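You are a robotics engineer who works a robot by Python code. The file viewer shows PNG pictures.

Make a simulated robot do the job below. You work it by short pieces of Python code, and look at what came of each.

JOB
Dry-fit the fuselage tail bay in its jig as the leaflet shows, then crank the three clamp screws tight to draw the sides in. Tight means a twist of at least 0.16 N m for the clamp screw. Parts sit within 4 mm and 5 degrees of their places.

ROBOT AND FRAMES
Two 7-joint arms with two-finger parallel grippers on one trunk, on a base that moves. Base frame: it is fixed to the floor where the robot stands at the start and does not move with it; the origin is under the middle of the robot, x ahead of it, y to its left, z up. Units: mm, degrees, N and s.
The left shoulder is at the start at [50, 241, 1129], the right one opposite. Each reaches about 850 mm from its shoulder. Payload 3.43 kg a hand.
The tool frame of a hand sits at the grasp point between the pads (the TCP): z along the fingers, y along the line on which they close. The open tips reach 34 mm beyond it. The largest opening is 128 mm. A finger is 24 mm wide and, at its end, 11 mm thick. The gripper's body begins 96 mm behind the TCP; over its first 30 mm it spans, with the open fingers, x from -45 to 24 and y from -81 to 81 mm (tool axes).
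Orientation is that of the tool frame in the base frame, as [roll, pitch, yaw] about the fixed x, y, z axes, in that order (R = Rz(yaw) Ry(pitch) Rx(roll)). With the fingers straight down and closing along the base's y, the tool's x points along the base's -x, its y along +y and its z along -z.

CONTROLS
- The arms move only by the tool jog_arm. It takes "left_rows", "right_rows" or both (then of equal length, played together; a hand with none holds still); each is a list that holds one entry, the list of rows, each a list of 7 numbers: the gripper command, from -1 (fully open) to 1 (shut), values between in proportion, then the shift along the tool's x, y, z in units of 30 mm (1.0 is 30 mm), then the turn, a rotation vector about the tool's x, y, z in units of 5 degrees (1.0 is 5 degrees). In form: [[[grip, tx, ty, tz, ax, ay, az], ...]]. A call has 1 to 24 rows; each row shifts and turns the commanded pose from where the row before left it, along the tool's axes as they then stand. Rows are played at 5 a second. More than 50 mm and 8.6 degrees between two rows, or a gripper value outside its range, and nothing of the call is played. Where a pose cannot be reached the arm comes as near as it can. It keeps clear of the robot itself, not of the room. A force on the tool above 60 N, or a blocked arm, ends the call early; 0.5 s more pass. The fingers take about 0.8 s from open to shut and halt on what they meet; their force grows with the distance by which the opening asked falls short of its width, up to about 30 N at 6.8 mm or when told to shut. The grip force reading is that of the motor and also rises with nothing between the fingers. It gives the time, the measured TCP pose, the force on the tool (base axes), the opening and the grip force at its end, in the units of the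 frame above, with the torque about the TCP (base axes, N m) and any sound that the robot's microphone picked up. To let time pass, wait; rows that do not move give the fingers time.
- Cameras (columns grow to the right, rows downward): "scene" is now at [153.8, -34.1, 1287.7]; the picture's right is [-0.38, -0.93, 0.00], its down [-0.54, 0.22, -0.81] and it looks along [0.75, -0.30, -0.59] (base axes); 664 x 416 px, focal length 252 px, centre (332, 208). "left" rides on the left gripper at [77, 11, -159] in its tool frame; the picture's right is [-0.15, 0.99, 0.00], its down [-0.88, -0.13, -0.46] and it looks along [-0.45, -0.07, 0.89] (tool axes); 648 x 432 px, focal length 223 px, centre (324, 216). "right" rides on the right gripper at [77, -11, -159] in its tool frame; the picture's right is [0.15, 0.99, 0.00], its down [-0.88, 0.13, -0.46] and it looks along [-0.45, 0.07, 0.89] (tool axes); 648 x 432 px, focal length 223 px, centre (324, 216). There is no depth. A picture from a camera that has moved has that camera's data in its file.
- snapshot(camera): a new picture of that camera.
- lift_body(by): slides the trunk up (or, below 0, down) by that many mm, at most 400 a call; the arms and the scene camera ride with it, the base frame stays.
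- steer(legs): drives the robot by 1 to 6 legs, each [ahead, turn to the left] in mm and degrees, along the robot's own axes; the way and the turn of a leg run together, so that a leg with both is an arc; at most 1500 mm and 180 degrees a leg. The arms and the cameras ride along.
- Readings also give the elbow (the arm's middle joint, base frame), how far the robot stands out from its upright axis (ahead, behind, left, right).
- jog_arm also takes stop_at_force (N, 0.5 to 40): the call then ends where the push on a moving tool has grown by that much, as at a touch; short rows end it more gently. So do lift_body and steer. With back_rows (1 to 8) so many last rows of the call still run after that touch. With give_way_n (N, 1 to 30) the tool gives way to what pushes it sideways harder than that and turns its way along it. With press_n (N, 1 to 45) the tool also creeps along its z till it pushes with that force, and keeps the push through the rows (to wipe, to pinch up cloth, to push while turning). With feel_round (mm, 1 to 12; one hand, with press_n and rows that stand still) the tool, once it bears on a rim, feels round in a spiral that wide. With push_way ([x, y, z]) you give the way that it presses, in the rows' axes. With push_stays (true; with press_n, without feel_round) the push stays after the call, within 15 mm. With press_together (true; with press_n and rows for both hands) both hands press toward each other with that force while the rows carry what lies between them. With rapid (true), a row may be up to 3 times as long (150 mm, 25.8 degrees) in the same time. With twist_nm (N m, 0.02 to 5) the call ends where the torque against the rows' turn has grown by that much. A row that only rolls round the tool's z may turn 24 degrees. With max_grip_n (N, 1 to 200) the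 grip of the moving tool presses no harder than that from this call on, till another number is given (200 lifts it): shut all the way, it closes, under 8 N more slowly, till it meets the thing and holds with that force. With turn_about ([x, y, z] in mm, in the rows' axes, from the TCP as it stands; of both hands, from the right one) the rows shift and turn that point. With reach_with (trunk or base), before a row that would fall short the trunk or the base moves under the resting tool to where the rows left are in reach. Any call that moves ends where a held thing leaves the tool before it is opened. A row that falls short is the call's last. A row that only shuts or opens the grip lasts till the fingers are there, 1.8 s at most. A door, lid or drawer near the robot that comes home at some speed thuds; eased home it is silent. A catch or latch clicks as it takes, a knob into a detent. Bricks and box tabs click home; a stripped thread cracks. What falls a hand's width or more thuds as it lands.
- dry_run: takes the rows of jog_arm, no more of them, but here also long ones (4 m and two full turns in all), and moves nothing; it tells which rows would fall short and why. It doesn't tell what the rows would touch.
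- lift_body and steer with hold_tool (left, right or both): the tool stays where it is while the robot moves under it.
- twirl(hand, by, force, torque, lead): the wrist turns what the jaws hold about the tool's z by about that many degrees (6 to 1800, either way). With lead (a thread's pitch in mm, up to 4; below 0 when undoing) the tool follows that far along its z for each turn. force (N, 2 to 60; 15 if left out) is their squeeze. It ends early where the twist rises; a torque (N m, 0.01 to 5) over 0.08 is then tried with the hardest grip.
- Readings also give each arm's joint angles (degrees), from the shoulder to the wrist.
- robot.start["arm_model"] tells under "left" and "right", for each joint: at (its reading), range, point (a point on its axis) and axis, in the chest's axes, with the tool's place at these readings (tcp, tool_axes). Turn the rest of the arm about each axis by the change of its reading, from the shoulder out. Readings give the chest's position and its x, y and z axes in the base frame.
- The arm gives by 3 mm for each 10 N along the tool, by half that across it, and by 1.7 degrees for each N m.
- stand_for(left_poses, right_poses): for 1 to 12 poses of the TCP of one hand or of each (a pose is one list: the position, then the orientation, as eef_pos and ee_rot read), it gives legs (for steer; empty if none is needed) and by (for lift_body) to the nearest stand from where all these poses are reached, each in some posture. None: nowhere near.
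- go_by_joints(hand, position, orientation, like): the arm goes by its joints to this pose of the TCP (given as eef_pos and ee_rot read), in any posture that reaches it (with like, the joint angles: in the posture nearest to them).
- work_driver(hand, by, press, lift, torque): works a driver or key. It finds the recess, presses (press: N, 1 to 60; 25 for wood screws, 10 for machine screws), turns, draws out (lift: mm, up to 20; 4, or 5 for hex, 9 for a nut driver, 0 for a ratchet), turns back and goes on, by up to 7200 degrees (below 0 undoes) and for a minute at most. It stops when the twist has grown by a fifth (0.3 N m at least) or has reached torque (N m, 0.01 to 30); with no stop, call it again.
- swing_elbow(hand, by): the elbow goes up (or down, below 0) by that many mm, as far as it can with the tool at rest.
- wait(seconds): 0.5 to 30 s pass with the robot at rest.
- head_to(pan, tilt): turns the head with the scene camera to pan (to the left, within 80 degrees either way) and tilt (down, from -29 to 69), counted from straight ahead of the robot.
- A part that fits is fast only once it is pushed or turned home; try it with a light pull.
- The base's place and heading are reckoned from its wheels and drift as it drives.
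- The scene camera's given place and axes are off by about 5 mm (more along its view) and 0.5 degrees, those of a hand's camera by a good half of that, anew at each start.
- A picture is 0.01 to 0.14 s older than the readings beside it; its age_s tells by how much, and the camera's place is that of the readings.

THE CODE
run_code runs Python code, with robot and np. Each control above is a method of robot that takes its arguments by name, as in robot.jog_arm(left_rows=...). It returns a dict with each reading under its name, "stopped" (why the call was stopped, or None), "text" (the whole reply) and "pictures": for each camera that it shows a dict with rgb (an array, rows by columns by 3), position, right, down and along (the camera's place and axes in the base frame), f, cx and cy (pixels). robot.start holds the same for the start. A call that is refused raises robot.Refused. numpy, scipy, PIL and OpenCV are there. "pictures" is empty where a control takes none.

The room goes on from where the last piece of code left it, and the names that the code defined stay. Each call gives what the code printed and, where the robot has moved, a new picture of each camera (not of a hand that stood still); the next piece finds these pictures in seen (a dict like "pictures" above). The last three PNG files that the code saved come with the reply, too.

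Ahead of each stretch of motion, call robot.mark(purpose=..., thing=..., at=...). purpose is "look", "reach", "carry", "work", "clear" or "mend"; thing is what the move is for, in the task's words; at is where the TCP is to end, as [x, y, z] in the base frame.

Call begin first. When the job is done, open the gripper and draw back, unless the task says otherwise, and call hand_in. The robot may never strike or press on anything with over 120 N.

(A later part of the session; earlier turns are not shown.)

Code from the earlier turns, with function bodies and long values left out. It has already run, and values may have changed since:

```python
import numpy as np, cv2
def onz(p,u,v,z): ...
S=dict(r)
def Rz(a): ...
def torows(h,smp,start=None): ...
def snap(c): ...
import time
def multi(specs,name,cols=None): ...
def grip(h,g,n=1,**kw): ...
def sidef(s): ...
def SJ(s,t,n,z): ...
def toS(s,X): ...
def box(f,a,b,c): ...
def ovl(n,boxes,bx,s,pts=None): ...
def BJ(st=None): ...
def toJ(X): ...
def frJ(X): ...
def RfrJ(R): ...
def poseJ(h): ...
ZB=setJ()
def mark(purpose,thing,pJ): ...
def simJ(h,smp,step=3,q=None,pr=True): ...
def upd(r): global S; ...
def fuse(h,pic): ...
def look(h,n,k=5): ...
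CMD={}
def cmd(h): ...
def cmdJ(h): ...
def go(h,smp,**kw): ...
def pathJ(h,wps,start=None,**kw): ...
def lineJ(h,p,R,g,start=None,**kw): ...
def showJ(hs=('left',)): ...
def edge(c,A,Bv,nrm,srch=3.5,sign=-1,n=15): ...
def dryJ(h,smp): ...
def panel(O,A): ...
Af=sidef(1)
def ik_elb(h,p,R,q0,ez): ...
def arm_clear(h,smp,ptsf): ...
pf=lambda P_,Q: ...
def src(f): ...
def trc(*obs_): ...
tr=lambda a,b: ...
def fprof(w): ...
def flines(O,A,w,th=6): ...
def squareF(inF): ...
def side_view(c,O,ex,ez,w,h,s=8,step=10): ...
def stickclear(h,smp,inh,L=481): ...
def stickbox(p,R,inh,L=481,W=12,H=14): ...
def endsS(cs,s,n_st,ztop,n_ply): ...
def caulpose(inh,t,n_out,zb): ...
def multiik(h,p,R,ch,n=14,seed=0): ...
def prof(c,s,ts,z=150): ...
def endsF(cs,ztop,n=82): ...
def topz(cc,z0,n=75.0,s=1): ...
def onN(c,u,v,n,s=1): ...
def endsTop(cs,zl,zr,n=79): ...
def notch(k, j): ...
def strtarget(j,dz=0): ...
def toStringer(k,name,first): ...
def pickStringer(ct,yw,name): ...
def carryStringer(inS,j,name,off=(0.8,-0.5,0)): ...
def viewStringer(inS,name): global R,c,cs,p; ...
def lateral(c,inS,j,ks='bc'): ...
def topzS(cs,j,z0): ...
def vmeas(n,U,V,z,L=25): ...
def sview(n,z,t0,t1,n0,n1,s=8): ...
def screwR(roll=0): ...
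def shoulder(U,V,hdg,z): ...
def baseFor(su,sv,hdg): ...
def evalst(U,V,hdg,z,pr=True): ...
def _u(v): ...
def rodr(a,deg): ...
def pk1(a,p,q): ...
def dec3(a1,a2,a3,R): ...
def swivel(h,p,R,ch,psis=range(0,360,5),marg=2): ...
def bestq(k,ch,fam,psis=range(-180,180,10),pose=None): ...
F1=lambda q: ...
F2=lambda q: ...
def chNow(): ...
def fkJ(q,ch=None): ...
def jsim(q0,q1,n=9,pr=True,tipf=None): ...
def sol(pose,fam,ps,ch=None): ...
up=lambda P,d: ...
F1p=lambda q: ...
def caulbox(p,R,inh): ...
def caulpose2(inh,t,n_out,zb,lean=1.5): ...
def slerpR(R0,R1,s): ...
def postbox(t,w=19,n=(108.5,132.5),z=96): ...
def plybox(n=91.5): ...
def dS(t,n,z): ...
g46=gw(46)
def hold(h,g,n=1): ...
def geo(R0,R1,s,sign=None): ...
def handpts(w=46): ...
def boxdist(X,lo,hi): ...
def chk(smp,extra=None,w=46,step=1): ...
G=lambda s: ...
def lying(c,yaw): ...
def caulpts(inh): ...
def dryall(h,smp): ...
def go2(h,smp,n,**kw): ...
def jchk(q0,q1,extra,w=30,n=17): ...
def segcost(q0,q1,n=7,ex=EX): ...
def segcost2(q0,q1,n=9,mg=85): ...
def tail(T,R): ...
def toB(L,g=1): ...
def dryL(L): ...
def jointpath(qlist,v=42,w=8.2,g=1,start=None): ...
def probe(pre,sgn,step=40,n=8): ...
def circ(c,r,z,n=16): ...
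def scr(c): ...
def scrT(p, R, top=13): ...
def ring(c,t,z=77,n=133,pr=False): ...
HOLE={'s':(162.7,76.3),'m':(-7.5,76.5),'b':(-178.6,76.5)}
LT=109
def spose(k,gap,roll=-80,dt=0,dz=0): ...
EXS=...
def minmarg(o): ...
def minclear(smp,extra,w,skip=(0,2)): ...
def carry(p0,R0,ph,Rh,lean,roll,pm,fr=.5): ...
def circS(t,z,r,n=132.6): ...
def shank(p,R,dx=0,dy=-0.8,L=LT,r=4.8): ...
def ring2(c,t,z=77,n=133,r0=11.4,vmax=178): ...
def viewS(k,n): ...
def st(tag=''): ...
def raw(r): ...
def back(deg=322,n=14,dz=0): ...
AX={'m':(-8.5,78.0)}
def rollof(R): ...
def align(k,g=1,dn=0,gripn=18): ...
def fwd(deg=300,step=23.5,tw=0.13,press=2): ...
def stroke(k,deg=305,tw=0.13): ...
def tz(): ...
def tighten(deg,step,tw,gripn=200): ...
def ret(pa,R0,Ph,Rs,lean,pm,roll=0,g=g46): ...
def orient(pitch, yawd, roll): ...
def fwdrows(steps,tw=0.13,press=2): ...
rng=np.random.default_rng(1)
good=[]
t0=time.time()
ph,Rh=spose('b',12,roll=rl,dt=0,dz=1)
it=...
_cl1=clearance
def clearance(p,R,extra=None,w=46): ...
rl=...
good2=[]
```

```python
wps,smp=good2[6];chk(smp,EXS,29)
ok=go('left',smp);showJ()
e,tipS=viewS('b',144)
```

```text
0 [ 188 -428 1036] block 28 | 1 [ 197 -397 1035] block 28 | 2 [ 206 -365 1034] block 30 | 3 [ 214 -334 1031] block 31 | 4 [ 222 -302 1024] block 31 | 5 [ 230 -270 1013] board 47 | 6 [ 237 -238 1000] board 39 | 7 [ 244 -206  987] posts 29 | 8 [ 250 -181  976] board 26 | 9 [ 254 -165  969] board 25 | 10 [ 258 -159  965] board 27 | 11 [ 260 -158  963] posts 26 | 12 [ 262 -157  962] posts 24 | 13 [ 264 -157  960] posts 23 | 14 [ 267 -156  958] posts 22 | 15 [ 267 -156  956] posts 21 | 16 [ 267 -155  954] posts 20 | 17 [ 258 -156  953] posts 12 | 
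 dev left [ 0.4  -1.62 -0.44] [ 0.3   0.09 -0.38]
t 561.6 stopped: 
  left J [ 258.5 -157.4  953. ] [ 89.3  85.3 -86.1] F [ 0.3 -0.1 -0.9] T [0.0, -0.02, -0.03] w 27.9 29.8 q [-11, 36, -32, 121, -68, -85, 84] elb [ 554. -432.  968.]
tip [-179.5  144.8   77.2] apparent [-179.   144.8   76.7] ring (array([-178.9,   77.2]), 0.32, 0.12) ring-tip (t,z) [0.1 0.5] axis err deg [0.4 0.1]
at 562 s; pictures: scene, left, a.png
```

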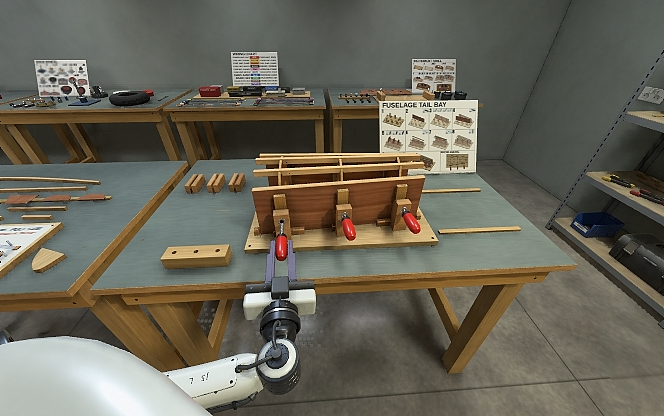

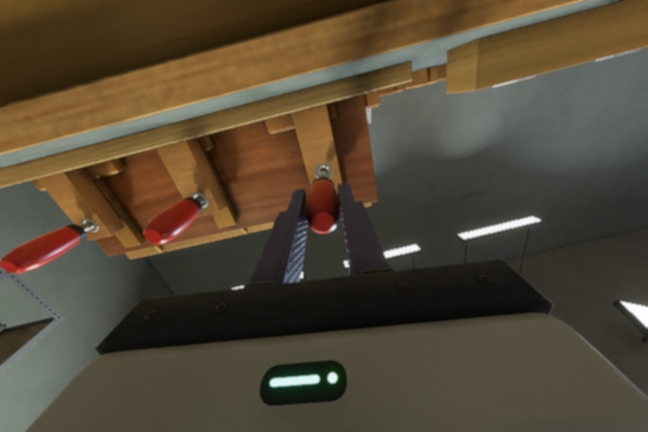

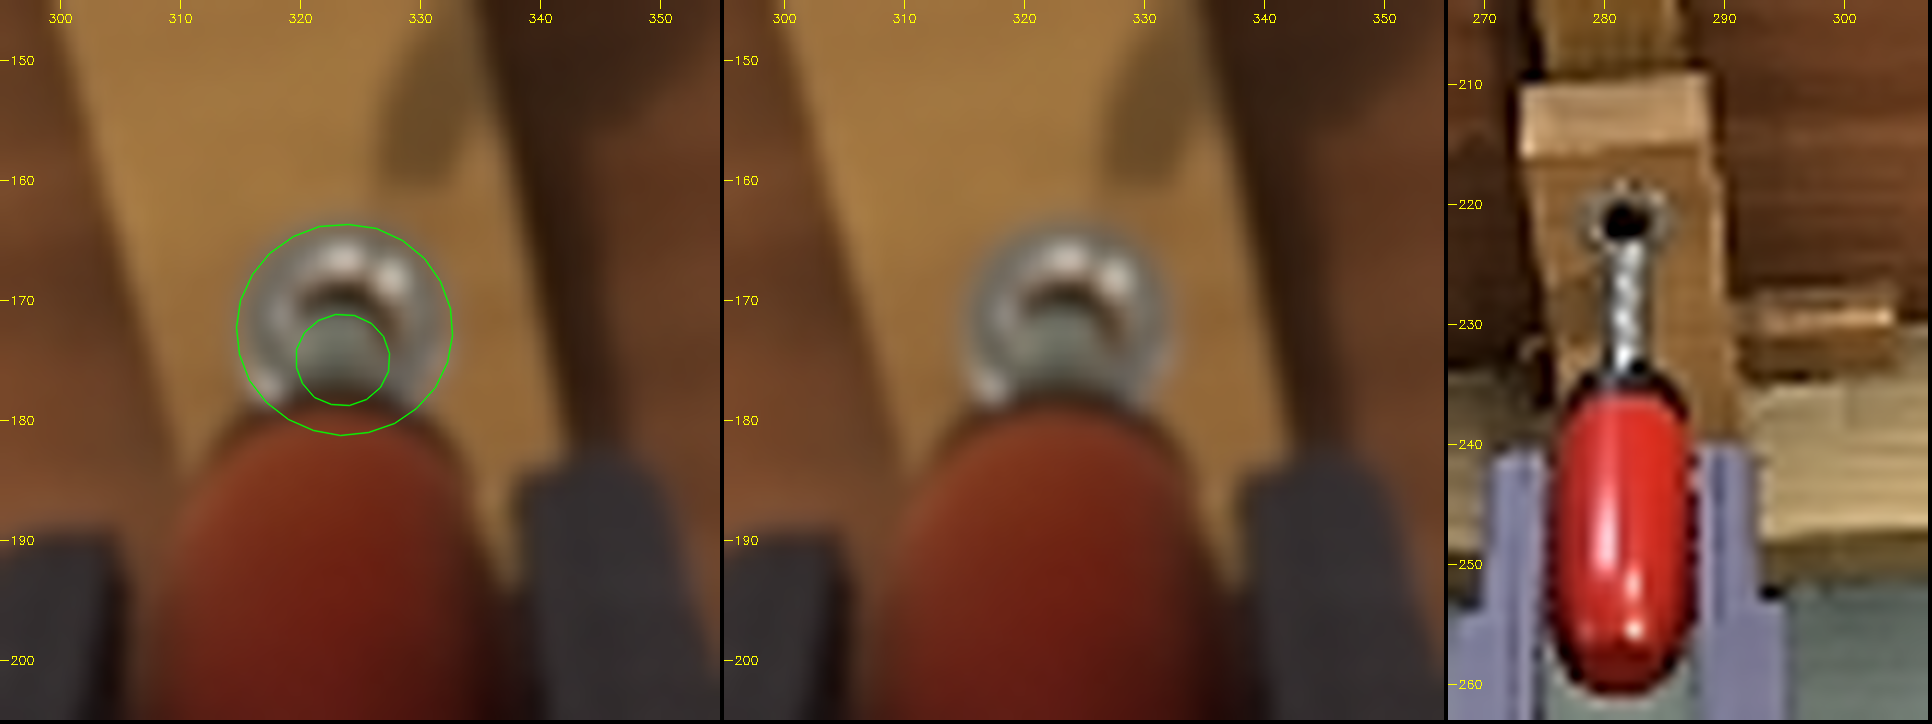

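```python
mark('work','third clamp screw',SJ(1,-179.5,100.5+LT,77))
w1=(SJ(1,-179.7,136+LT,76.8),screwR(rl));w2=(SJ(1,-179.7,111+LT,76.8),screwR(rl))
smp=lineJ('left',*w1,1,v=4);smp+=lineJ('left',*w2,1,v=2,start=w1)
ok=go('left',smp,stop_at_force=4);st('in')
e,tipS=viewS('b',145)
```

```text
in t 565.2 tip [-179.1  114.6   78.6] tcp [-178.9  223.6   78.5] F(t,n,z) [ 0.5  0.9 -0.9] T(tool) [0.0, 0.0, 0.02] w 27.9 29.7 q [-9, 37, -29, 118, -64, -82, 85] stop: stopped in row 16 (left hand): the force on the tool changed by as much as was asked; the commanded pose now lies on the row's line, as far along as the tool got
  | left joints allow a turn about the tool's z of: [280.0, -100.0]
tip [-179.1  114.6   78.6] apparent [-178.6  114.6   78.2] ring (array([-178.,   78.]), 0.31, -0.02) ring-tip (t,z) [ 0.6 -0.2] axis err deg [-0.1  0.1]
at 565 s; pictures: scene, left, a.png
```

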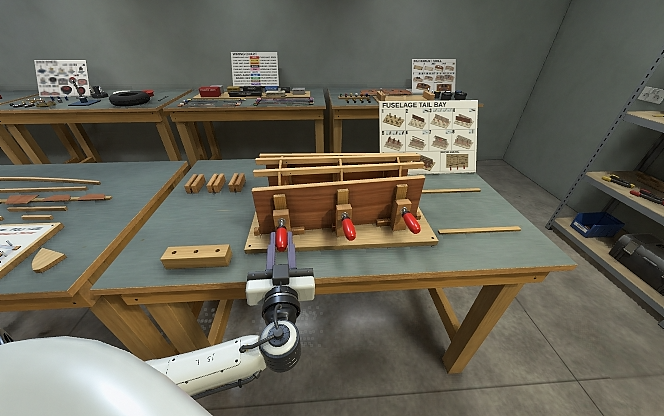

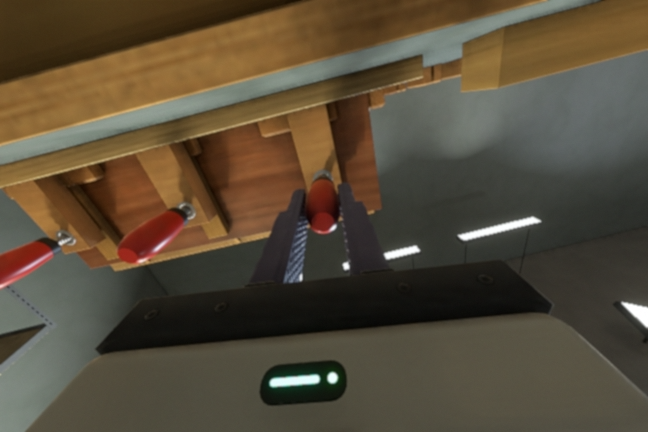

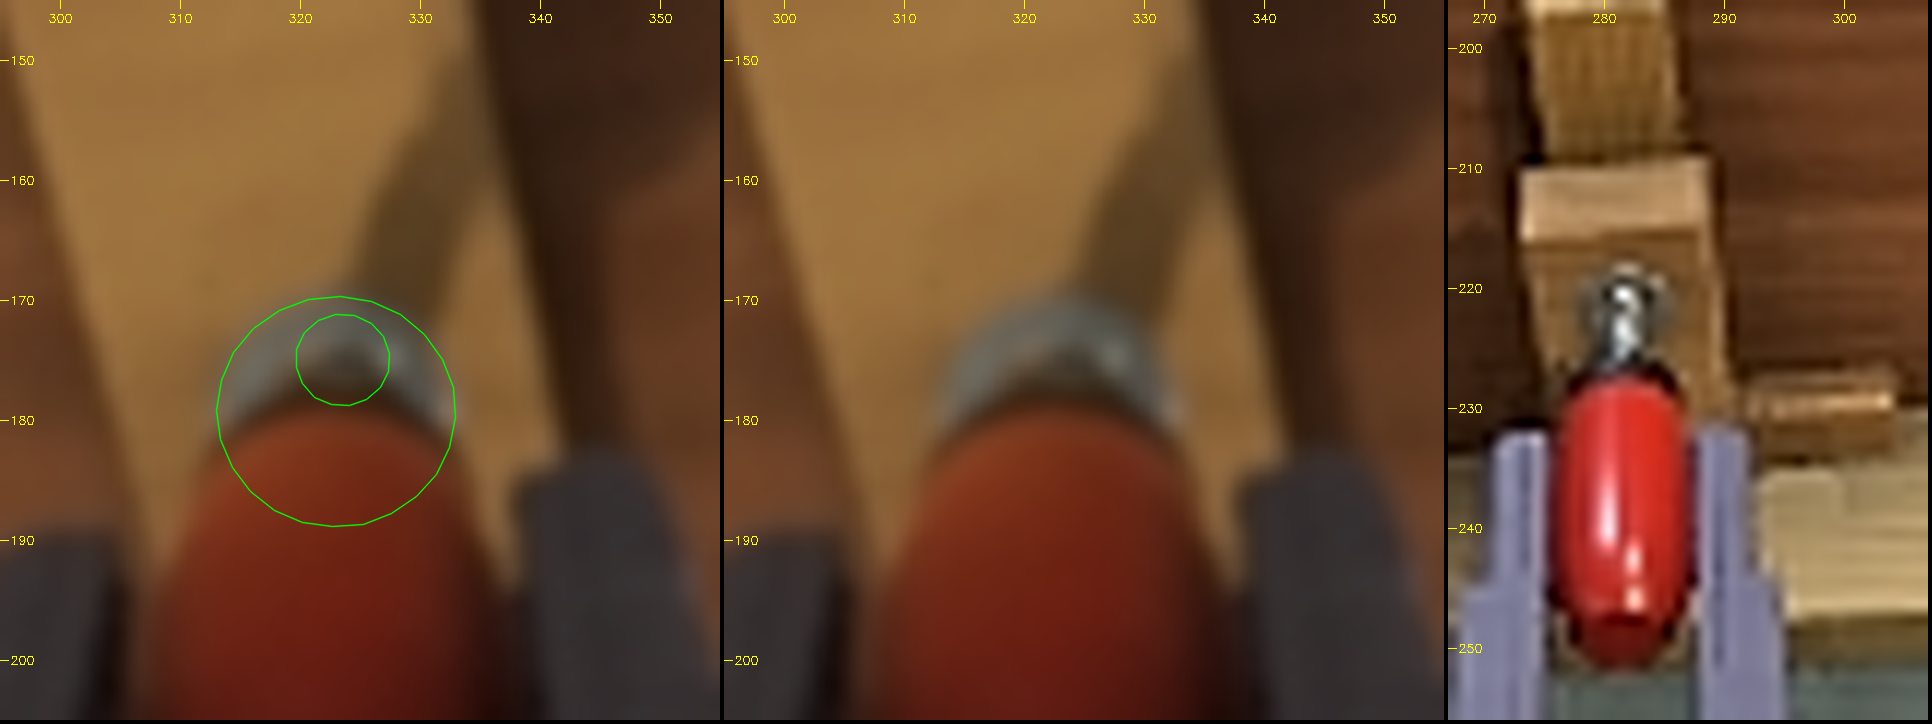

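```python
AX['b']=(-179.0,77.6)
d=fwd(250,tw=0.15,press=4);st('first')
if d and not S['stopped']:
    for i in range(3):
        d=stroke('b',312)
        if d is None or S['stopped']: break
cl=look('left','l146');cs=look('scene','s146');p,R=poseJ('left')
multi([(cl,(250,130,390,250),6,dict(lines=scrT(p,R,13))),(cs,(245,145,435,260),6,{})],'a.png')
```

```text
rolled 251
first t 568.3 tip [-180.4  112.5   77. ] tcp [-180.6  221.5   77.2] F(t,n,z) [ 0.1  3.2 -3.2] T(tool) [-0.02, 0.02, 0.01] w 27.9 30.4 q [18, 55, -65, 118, -48, -103, -151] stop: None
  | left joints allow a turn about the tool's z of: [30.0, -350.0]
rolled 313
fwd t 576.1 tip [-178.9  108.2   77.6] tcp [-179.2  217.2   77.4] F(t,n,z) [-1.6  1.5  0.1] T(tool) [0.01, -0.08, -0.01] w 28.1 16.5 q [14, 54, -59, 118, -50, -100, -153] stop: None
  | left joints allow a turn about the tool's z of: [20.0, -350.0]
rolled 312
fwd t 584.3 tip [-179.2  104.3   76.8] tcp [-179.2  213.3   76.8] F(t,n,z) [-3.   0.7  0.3] T(tool) [-0.08, -0.1, -0.02] w 28.2 18.2 q [9, 52, -53, 117, -51, -97, -155] stop: None
  | left joints allow a turn about the tool's z of: [20.0, -350.0]
rolled 312
fwd t 592.2 tip [-178.5  102.8   76.7] tcp [-178.1  211.8   76.7] F(t,n,z) [-0.1  0.2  1.1] T(tool) [0.16, 0.02, -0.01] w 28.5 17.0 q [6, 50, -48, 117, -53, -94, -156] stop: None
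  | left joints allow a turn about the tool's z of: [20.0, -350.0]
at 592 s; pictures: scene, left, a.png
```

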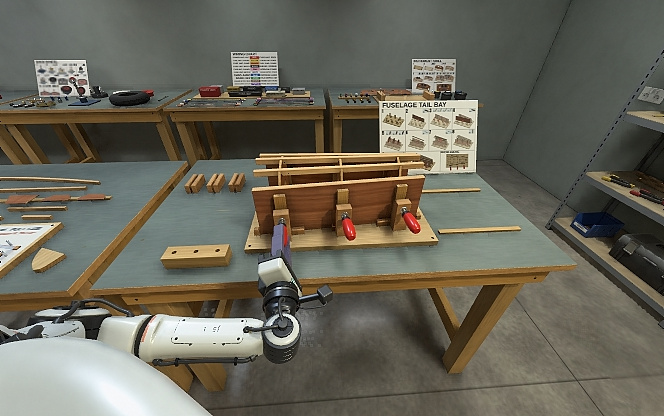

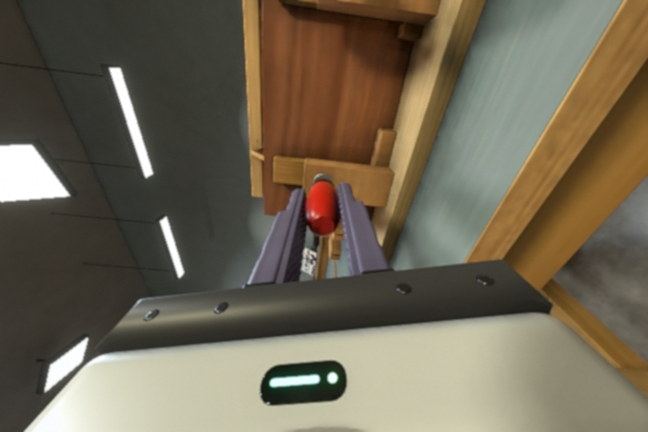

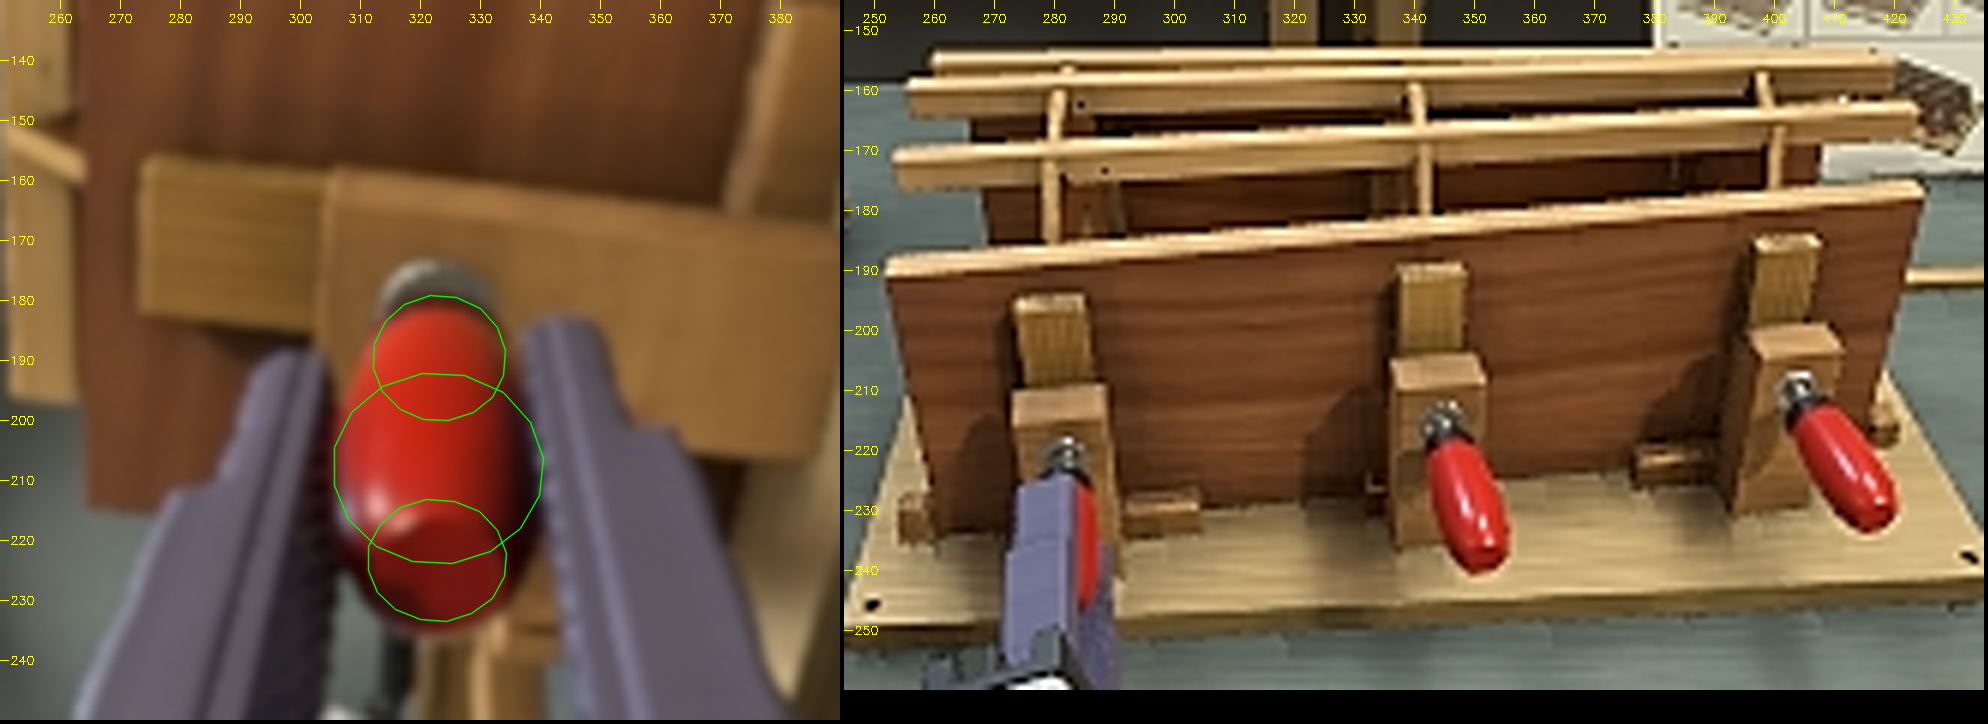

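```python
AX['b']=(-179.0,77.1)
back(312,13);align('b',gripn=200);st('gripped')
d=fwdrows([23.5]*8+[8]*3+[3.5]*13,tw=0.14);st('last')
```

```text
gripped t 596.5 tip [-179.8  100.9   76.6] tcp [-179.8  209.9   76.8] F(t,n,z) [-0.  -0.1 -0.3] T(tool) [0.02, -0.02, 0.0] w 27.9 29.7 q [-16, 12, -7, 117, -74, -55, 136] stop: None
  | left joints allow a turn about the tool's z of: [330.0, -40.0]
rolled 237
last t 601.2 tip [-178.8   99.1   76.7] tcp [-178.9  208.1   76.8] F(t,n,z) [-0.2  0.6 -0.1] T(tool) [-0.02, 0.01, 0.15] w 27.8 30.1 q [-6, 40, -31, 117, -60, -83, -88] stop: stopped in row 19 (left hand): the torque grew by the amount asked; the commanded pose is now the measured one
  | left joints allow a turn about the tool's z of: [90.0, -270.0]
at 601 s; pictures: scene, left
```

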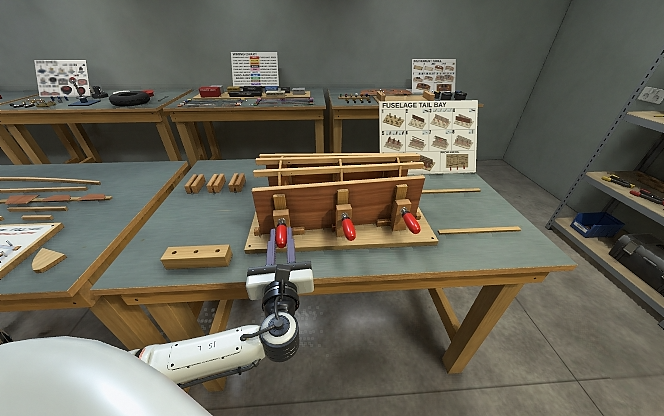

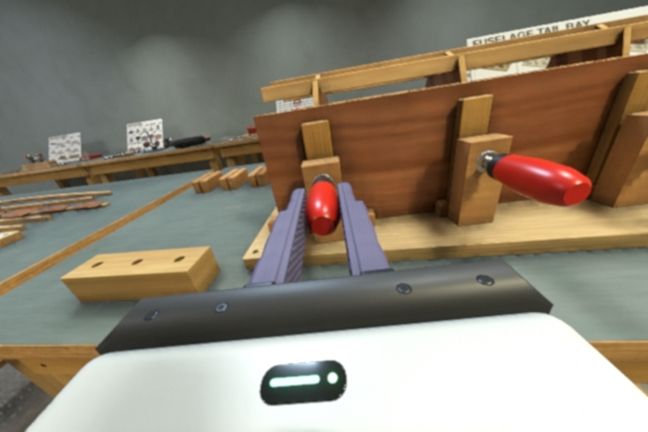

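```python
tighten(10.5,1.5,0.40)
r=upd(robot.wait(seconds=0.5));print('twist',round(tz(),3))
cl=look('left','l147')
```

```text
rolled 9.6  twist 0.15 -> -0.29
 t 604.1 tip [-178.7   98.6   76.9] tcp [-178.9  207.6   77. ] F(t,n,z) [ 1.8 -3.4  0.5] T(tool) [0.02, 0.06, -0.29] w 27.8 30.0 q [-5, 41, -32, 117, -60, -84, -97] stop: None
  | left joints allow a turn about the tool's z of: [80.0, -280.0]
twist -0.266
at 605 s; pictures: scene, left
```

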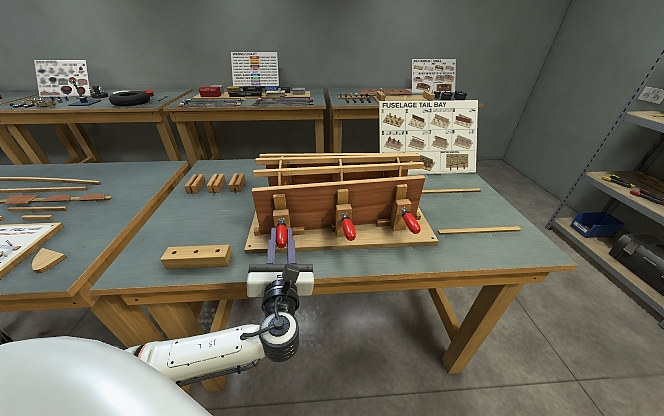

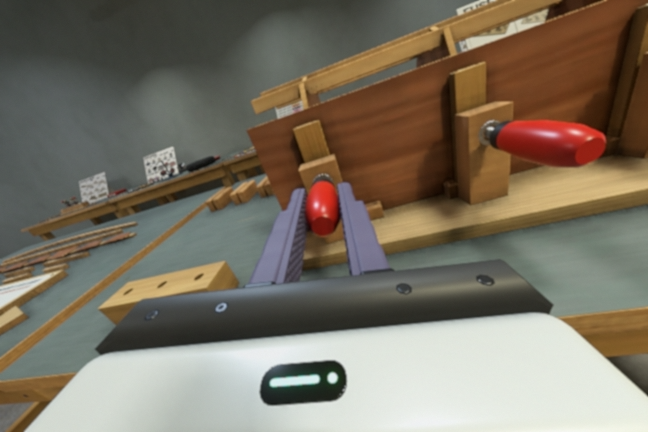

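```python
PLACED=['m','s','b']
p0,R0=poseJ('left');r0=rollof(R0);Rt=screwR(r0)
pa=p0+dS(0,62,0);pm=SJ(1,-8.7,210.5,76.9);pb=pm+dS(0,60,0)
mark('clear','third clamp screw',pa)
grip('left',g46);CMD['left']=fuse('left',snap('left'))
ok=go('left',lineJ('left',pa,Rt,g46,v=21))
mark('reach','first clamp screw',pm)
smp=pathJ('left',[(pa+dS(50,6,0),Rt,g46),(pb+dS(-30,6,0),Rt,g46),(pb,Rt,g46)],v=30,w=7);chk(smp)
ok=ok and go('left',smp);st('before middle')
cl=look('left','l148');p,R=poseJ('left');s=toS(1,p)
multi([(cl,(280,130,370,230),8,dict(lines=scrT(p,R,13-(s[1]-210.3))))],'a.png')
```

```text
dev left [-2.79 -1.74 -0.48] [-0.03 -0.29 -0.24]
0 [ 274 -140  953] handles 13 | 1 [ 274 -111  953] handles 15 | 2 [274 -82 953] handles 27 | 3 [272 -54 953] handles 27 | 4 [268 -26 953] handles 17 | 5 [264   3 953] handles 15 | 6 [260  15 953] handles 20 | 
 dev left [ 1.47 -0.27 -1.27] [-0.02  0.15  0.14]
before middle t 608.2 tip [ -9.4 162.9  75.9] tcp [ -9.1 271.9  75.6] F(t,n,z) [ 0.  -0.5 -0.3] T(tool) [-0.01, 0.03, 0.02] w 46.3 0.0 q [13, 12, -45, 97, -72, -88, -107] stop: None
  | left joints allow a turn about the tool's z of: [80.0, -280.0]
at 608 s; pictures: scene, left, a.png
```

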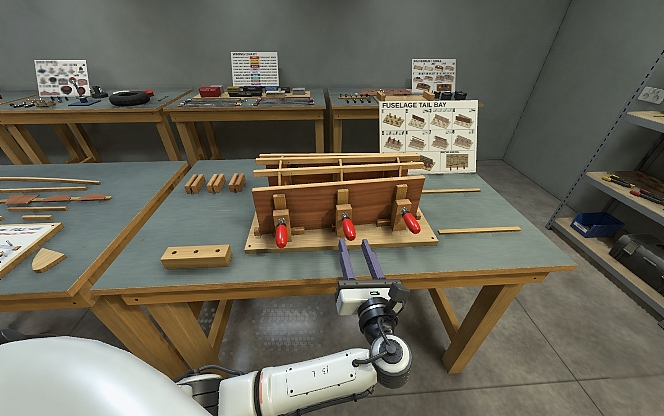

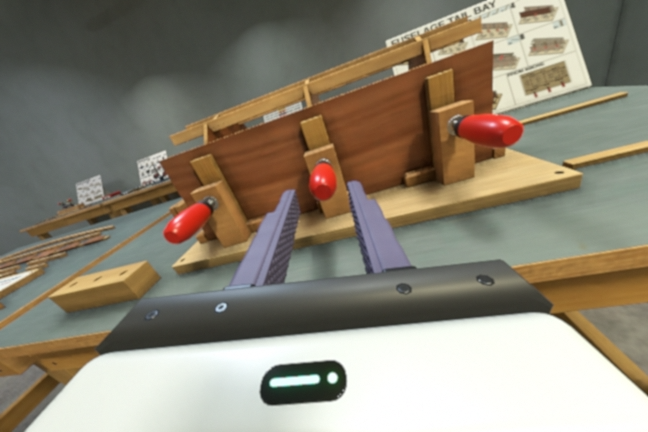

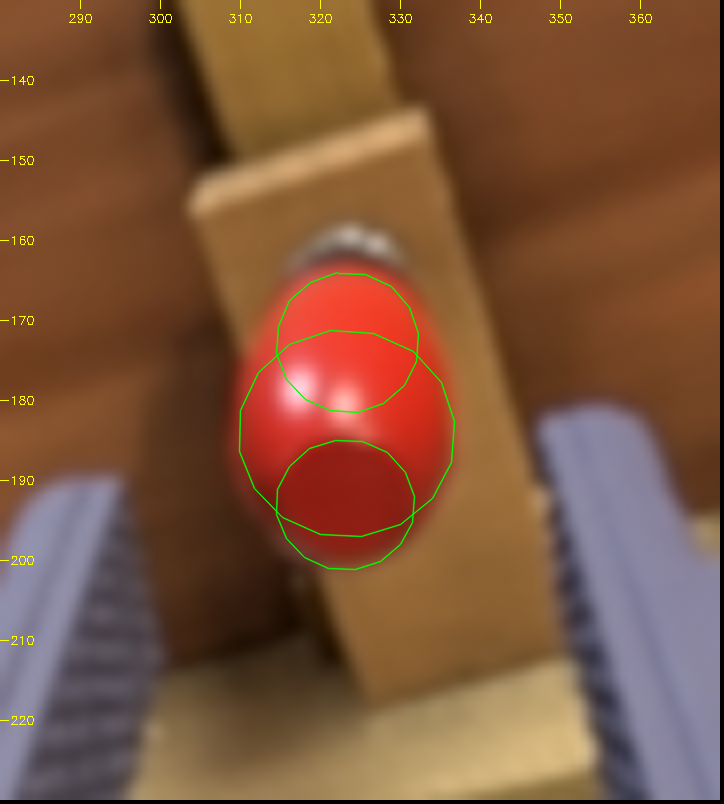

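```python
ok=go('left',lineJ('left',pm,Rt,g46,v=14))
mark('work','first clamp screw',pm)
AX['m']=(-8.7,76.8)
align('m',gripn=200);grip('left',1);CMD['left']=fuse('left',snap('left'));st('gripped')
tighten(7.0,1.0,0.30)
r=upd(robot.wait(seconds=0.5));print('twist',round(tz(),3))
```

```text
dev left [-2.54  0.62  2.72] [-0.1   0.11 -0.08]
gripped t 610.9 tip [ -8.4 100.   76.1] tcp [ -8.5 209.   76. ] F(t,n,z) [ 0.8 -0.1  1.7] T(tool) [-0.01, -0.02, 0.05] w 28.1 30.2 q [18, 15, -41, 91, -66, -83, -105] stop: None
  | left joints allow a turn about the tool's z of: [130.0, -280.0]
rolled 4.2  twist 0.05 -> 0.26
 t 613.3 tip [-8.4 99.7 76.5] tcp [ -8.3 208.7  76.5] F(t,n,z) [1.5 0.  0.9] T(tool) [-0.01, 0.04, 0.26] w 28.1 30.5 q [18, 16, -42, 92, -66, -83, -109] stop: stopped in row 6 (left hand): the torque grew by the amount asked; the commanded pose is now the measured one
  | left joints allow a turn about the tool's z of: [130.0, -280.0]
twist 0.233
at 614 s; pictures: scene, left
```

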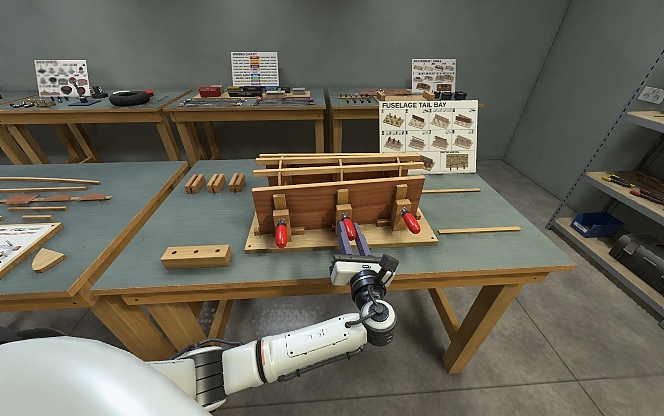

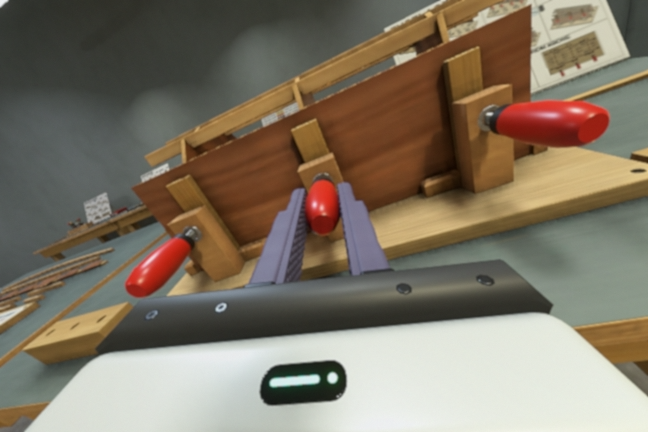

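```python
tighten(2.4,0.8,0.7)
r=upd(robot.wait(seconds=0.5));print('twist',round(tz(),3))
```

```text
rolled 1.1  twist 0.23 -> -0.32
 t 614.7 tip [-8.2 99.6 76.4] tcp [ -8.4 208.6  76.2] F(t,n,z) [-0.3 -0.5  2.9] T(tool) [-0.02, -0.04, -0.32] w 28.1 30.3 q [18, 16, -42, 91, -66, -83, -110] stop: None
  | left joints allow a turn about the tool's z of: [120.0, -280.0]
twist -0.278
at 615 s; pictures: scene
```

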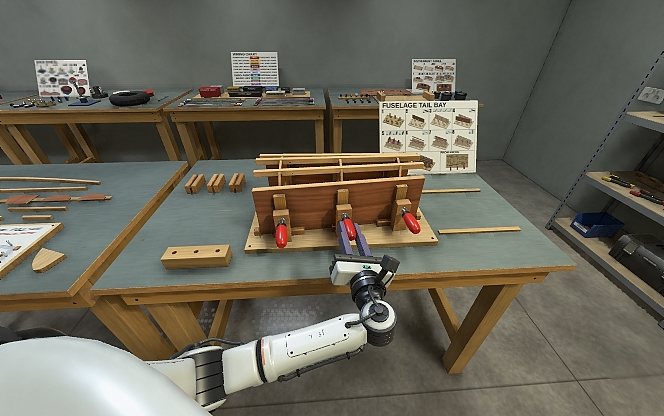

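```python
p0,R0=poseJ('left');r0=rollof(R0)%360;pa=p0+dS(0,60,0);s0=lineJ('left',pa,R0,g46,v=21,start=(p0,R0));print(r0)
cands={}
for V in(0,-40):
  for pit in(55,65):
    for yw in(0,20):
        Re=orient(pit,yw,185+yw*.9);pe=np.array([160,V,1130.])
        wps=[(np.array([262,V*.3+5,1020.]),orient(8,yw*.6,r0),g46),(np.array([205,V*.8,1105.]),orient(pit*.5,yw,190+yw*.4),g46),(pe,Re,g46)]
        smp=pathJ('left',wps,v=30,w=7,start=(pa,R0));o=simJ('left',s0+smp,pr=False);cands[(V,pit,yw)]=(wps,smp)
        print(V,pit,yw,len(smp),np.round(minmarg(o),1),round(minclear(smp,None,46,(1,0))),np.round(o[-1][0]).astype(int),np.round(o[-1][2][3]),dryJ('left',s0+smp)[:100])
```

```text
195.09818328625508
0 55 0 11 [2.  1.1] 15 [  58  -13   10   91  -43 -113 -170] [ 462.  -58. 1083.] every row is in reach
0 55 20 11 [2. 0.] 21 [  64   34  -32   98   34 -113 -155] [ 340. -256. 1126.] every row is in reach
0 65 0 12 [ 2.  14.4] 15 [  67  -17   21   81  -50 -113 -170] [ 463.  -36. 1123.] left hand would fall short: row 14 (row 14: joint 6, 7 at its end (1 is at the shoulder); short by 5
0 65 20 12 [2. 0.] 21 [  74   36  -41   88   48 -113 -153] [ 329. -258. 1167.] every row is in reach
-40 55 0 11 [ 2. 16.] 13 [  54   -9    9   98  -41 -113 -170] [ 457.  -78. 1061.] left hand would fall short: row 13, 14 (row 13: joint 6, 7 at its end (1 is at the shoulder); short 
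-40 55 20 11 [2. 0.] 17 [  61   41  -30  103   38 -113 -155] [ 340. -295. 1124.] every row is in reach
-40 65 0 12 [ 2.  31.7] 12 [  63  -15   19   88  -50 -113 -170] [ 459.  -48. 1103.] left hand would fall short: row 13, 14, 15 (row 13: joint 6, 7 at its end (1 is at the shoulder); sh
-40 65 20 12 [2. 0.] 17 [  72   43  -40   93   52 -113 -153] [ 329. -297. 1166.] every row is in reach
at 615 s; pictures: scene
```

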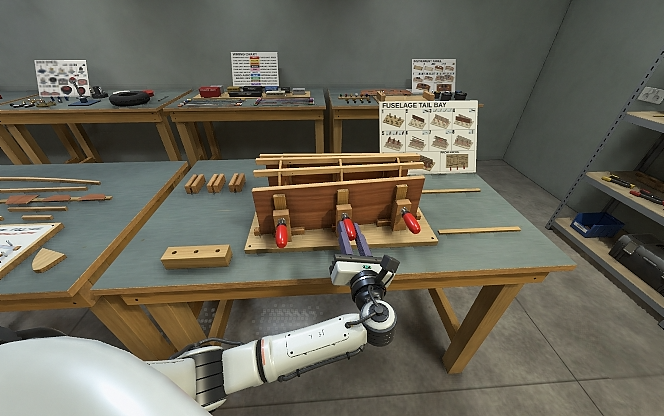

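```python
Re=orient(62,20,198);pe=np.array([165,0,1135.])
wps=[(np.array([264,5,1020.]),orient(8,12,r0),g46),(np.array([210,0,1108.]),orient(31,20,196),g46),(pe,Re,g46)]
mark('clear','first clamp screw',pe)
grip('left',g46);CMD['left']=fuse('left',snap('left'))
ok=go('left',lineJ('left',pa,R0,g46,v=21))
look('scene','s149');look('left','l149')
smp=pathJ('left',wps,v=30,w=7);chk(smp)
ok=ok and go('left',smp);showJ()
cl=look('left','l150',k=9);cs=look('scene','s150')
multi([(cl,(60,0,620,300),3.4,{})],'a.png')
```

```text
dev left [ 1.53 -0.11  2.53] [ 0.19 -0.09 -0.1 ]
0 [260  13 968] handles 19 | 1 [260   9 995] handles 22 | 2 [ 256    6 1021] handles 35 | 3 [ 247    4 1046] handles 51 | 4 [ 234    2 1069] handles 70 | 5 [ 220    1 1089] handles 88 | 6 [ 208    0 1105] handles 101 | 7 [ 198    0 1115] side 103 | 8 [ 188    0 1121] side 100 | 9 [ 179    0 1127] side 98 | 10 [ 169    0 1132] string 95 | 11 [ 165    0 1135] string 93 | 
 dev left [ 0.28  0.75 -0.01] [-0.43  0.02  0.18]
t 619.9 stopped: 
  left J [ 165.3    0.8 1135. ] [-170.3  -26.3  144.8] F [ 0.1 -0.1 -0.1] T [-0.05, 0.03, 0.01] w 46.0 0.0 q [71, 35, -37, 92, 43, -115, -149] elb [ 332. -257. 1151.]
at 620 s; pictures: scene, left, a.png
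```

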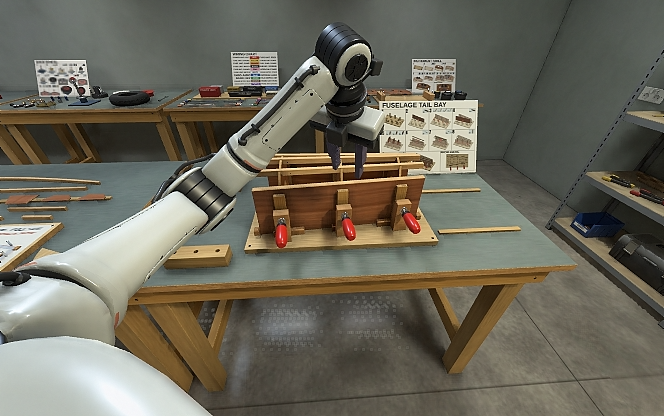

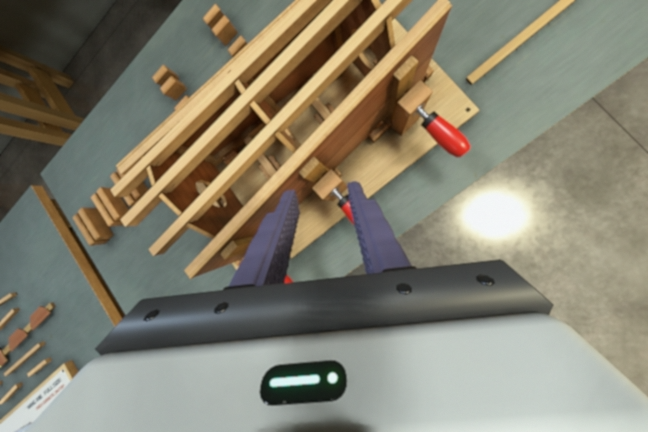

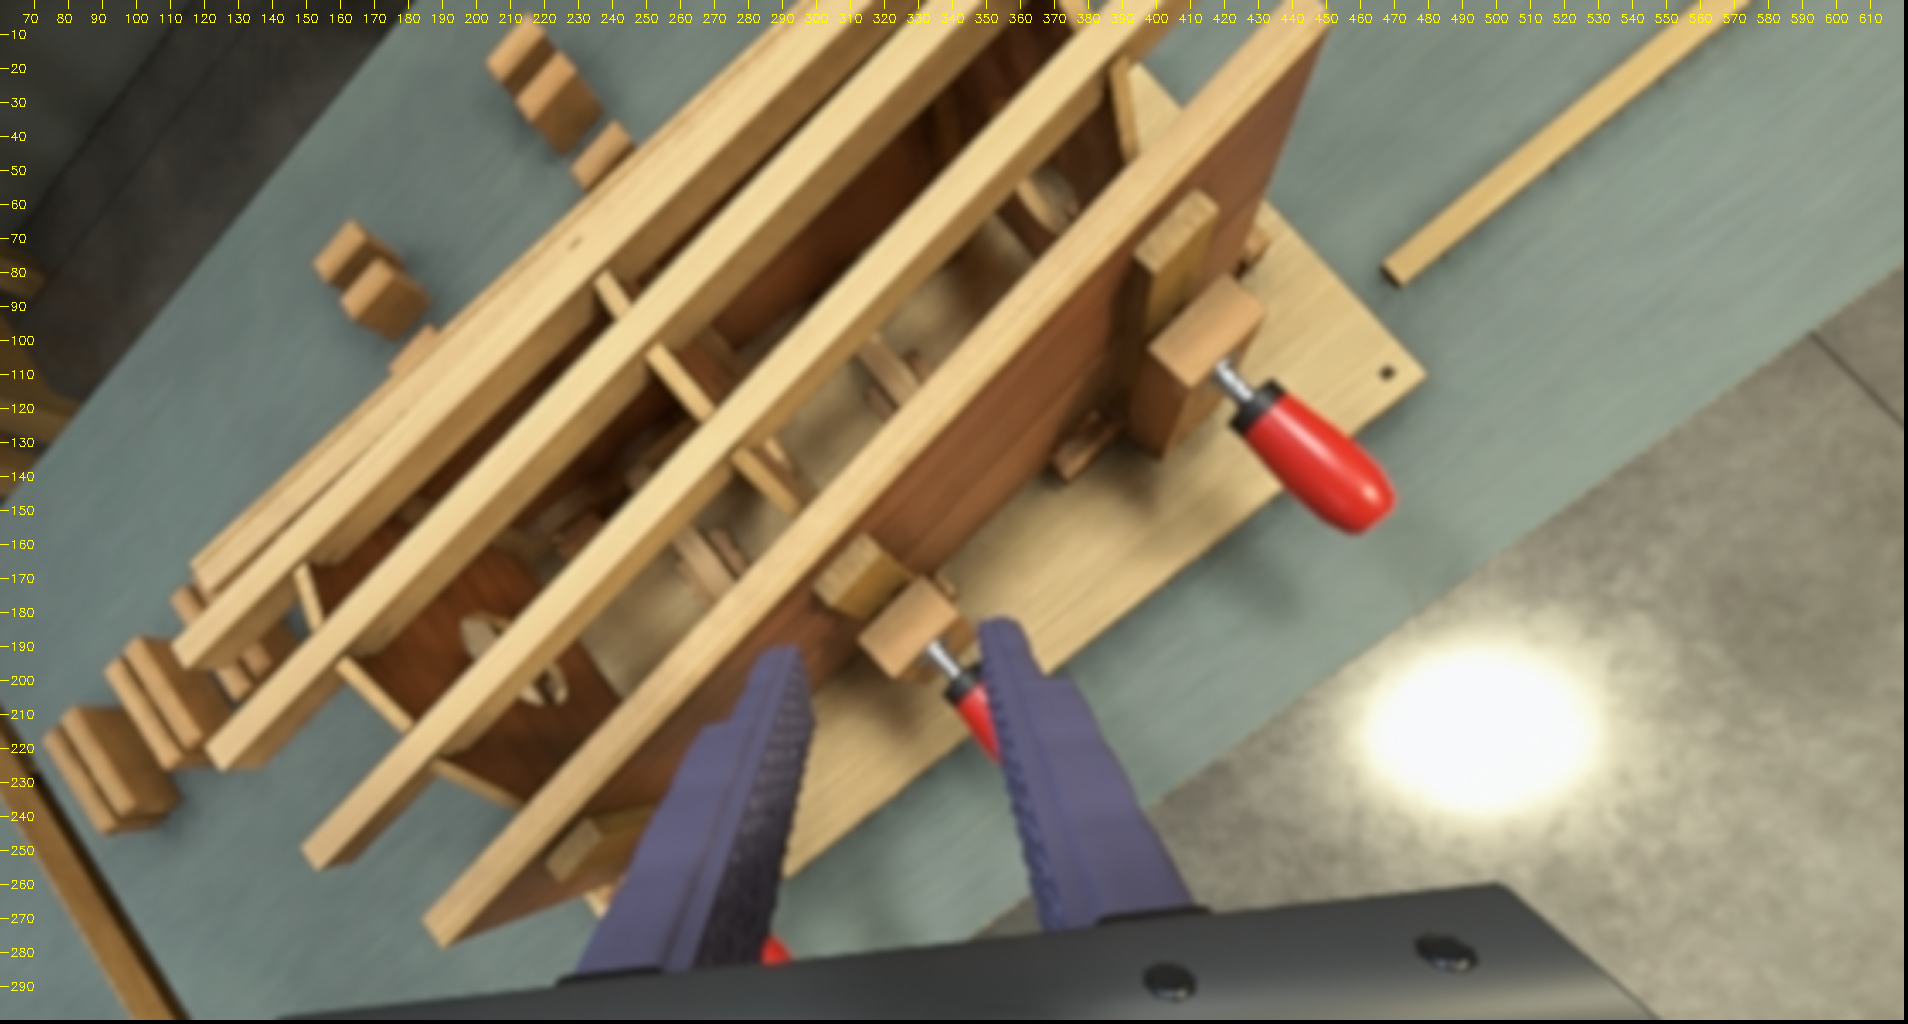

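```python
def caulS(t,n=100.3): return box(lambda a,b,c:SJ(1,a,b,c),(t-15,t+15),(n-12,n),(0,135))
def sideS(s,n=88.3): return box(lambda a,b,c:SJ(s,a,b,c),(-248,233),(n-14,n),(0,150))
# refine this picture's pose with the post tops and the board's corner hole
print('post top corners',[np.round(toS(1,onz(cl,u,v,ZB+97))[:2],1).tolist() for u,v in[(398,102),(421,81),(432,92),(409,113.5),(312.7,188),(332.5,169.5),(343,180.5),(324,199)]])
print('board hole',np.round(onz(cl,467.8,109.6,876),1))
nn=Af[:,1]
for t in(-230,-120,-60,60,100,210):
    a=edge(cl,SJ(1,t-10,88,150),SJ(1,t+10,88,150),nn,5);b=edge(cl,SJ(1,t-10,74,150),SJ(1,t+10,74,150),-nn,5);print('front top edge t',t,'outer n',round(88+a[0],1),'inner n',round(74-b[0],1))
nb=sidef(-1)[:,1]
for t in(-200,-120,-60,20,60):
    a=edge(cl,SJ(-1,t-10,88,150),SJ(-1,t+10,88,150),nb,5);print('back top edge t',t,'outer n',round(88+a[0],1),round(a[1]))
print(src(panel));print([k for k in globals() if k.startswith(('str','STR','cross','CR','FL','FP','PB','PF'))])
B=[caulS(HOLE[k][0]) for k in 'smb']+[sideS(1),sideS(-1)]
multi([ovl(cl,B,(90,0,480,290),5)],'a.png')
```

```text
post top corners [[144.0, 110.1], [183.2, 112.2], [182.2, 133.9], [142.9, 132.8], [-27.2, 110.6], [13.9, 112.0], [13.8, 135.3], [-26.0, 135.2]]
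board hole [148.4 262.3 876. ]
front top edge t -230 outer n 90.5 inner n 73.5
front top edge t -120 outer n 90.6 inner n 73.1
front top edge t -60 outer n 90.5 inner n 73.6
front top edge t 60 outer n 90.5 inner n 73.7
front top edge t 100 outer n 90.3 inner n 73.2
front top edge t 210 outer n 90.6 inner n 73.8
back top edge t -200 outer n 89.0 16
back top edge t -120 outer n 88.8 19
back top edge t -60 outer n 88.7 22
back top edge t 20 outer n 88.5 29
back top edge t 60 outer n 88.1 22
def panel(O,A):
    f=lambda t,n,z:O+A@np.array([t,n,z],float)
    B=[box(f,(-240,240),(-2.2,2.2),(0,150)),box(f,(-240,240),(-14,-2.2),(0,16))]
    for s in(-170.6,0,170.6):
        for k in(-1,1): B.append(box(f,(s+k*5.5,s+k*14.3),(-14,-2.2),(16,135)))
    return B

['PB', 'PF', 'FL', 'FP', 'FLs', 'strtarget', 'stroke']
at 620 s; pictures: a.png
```

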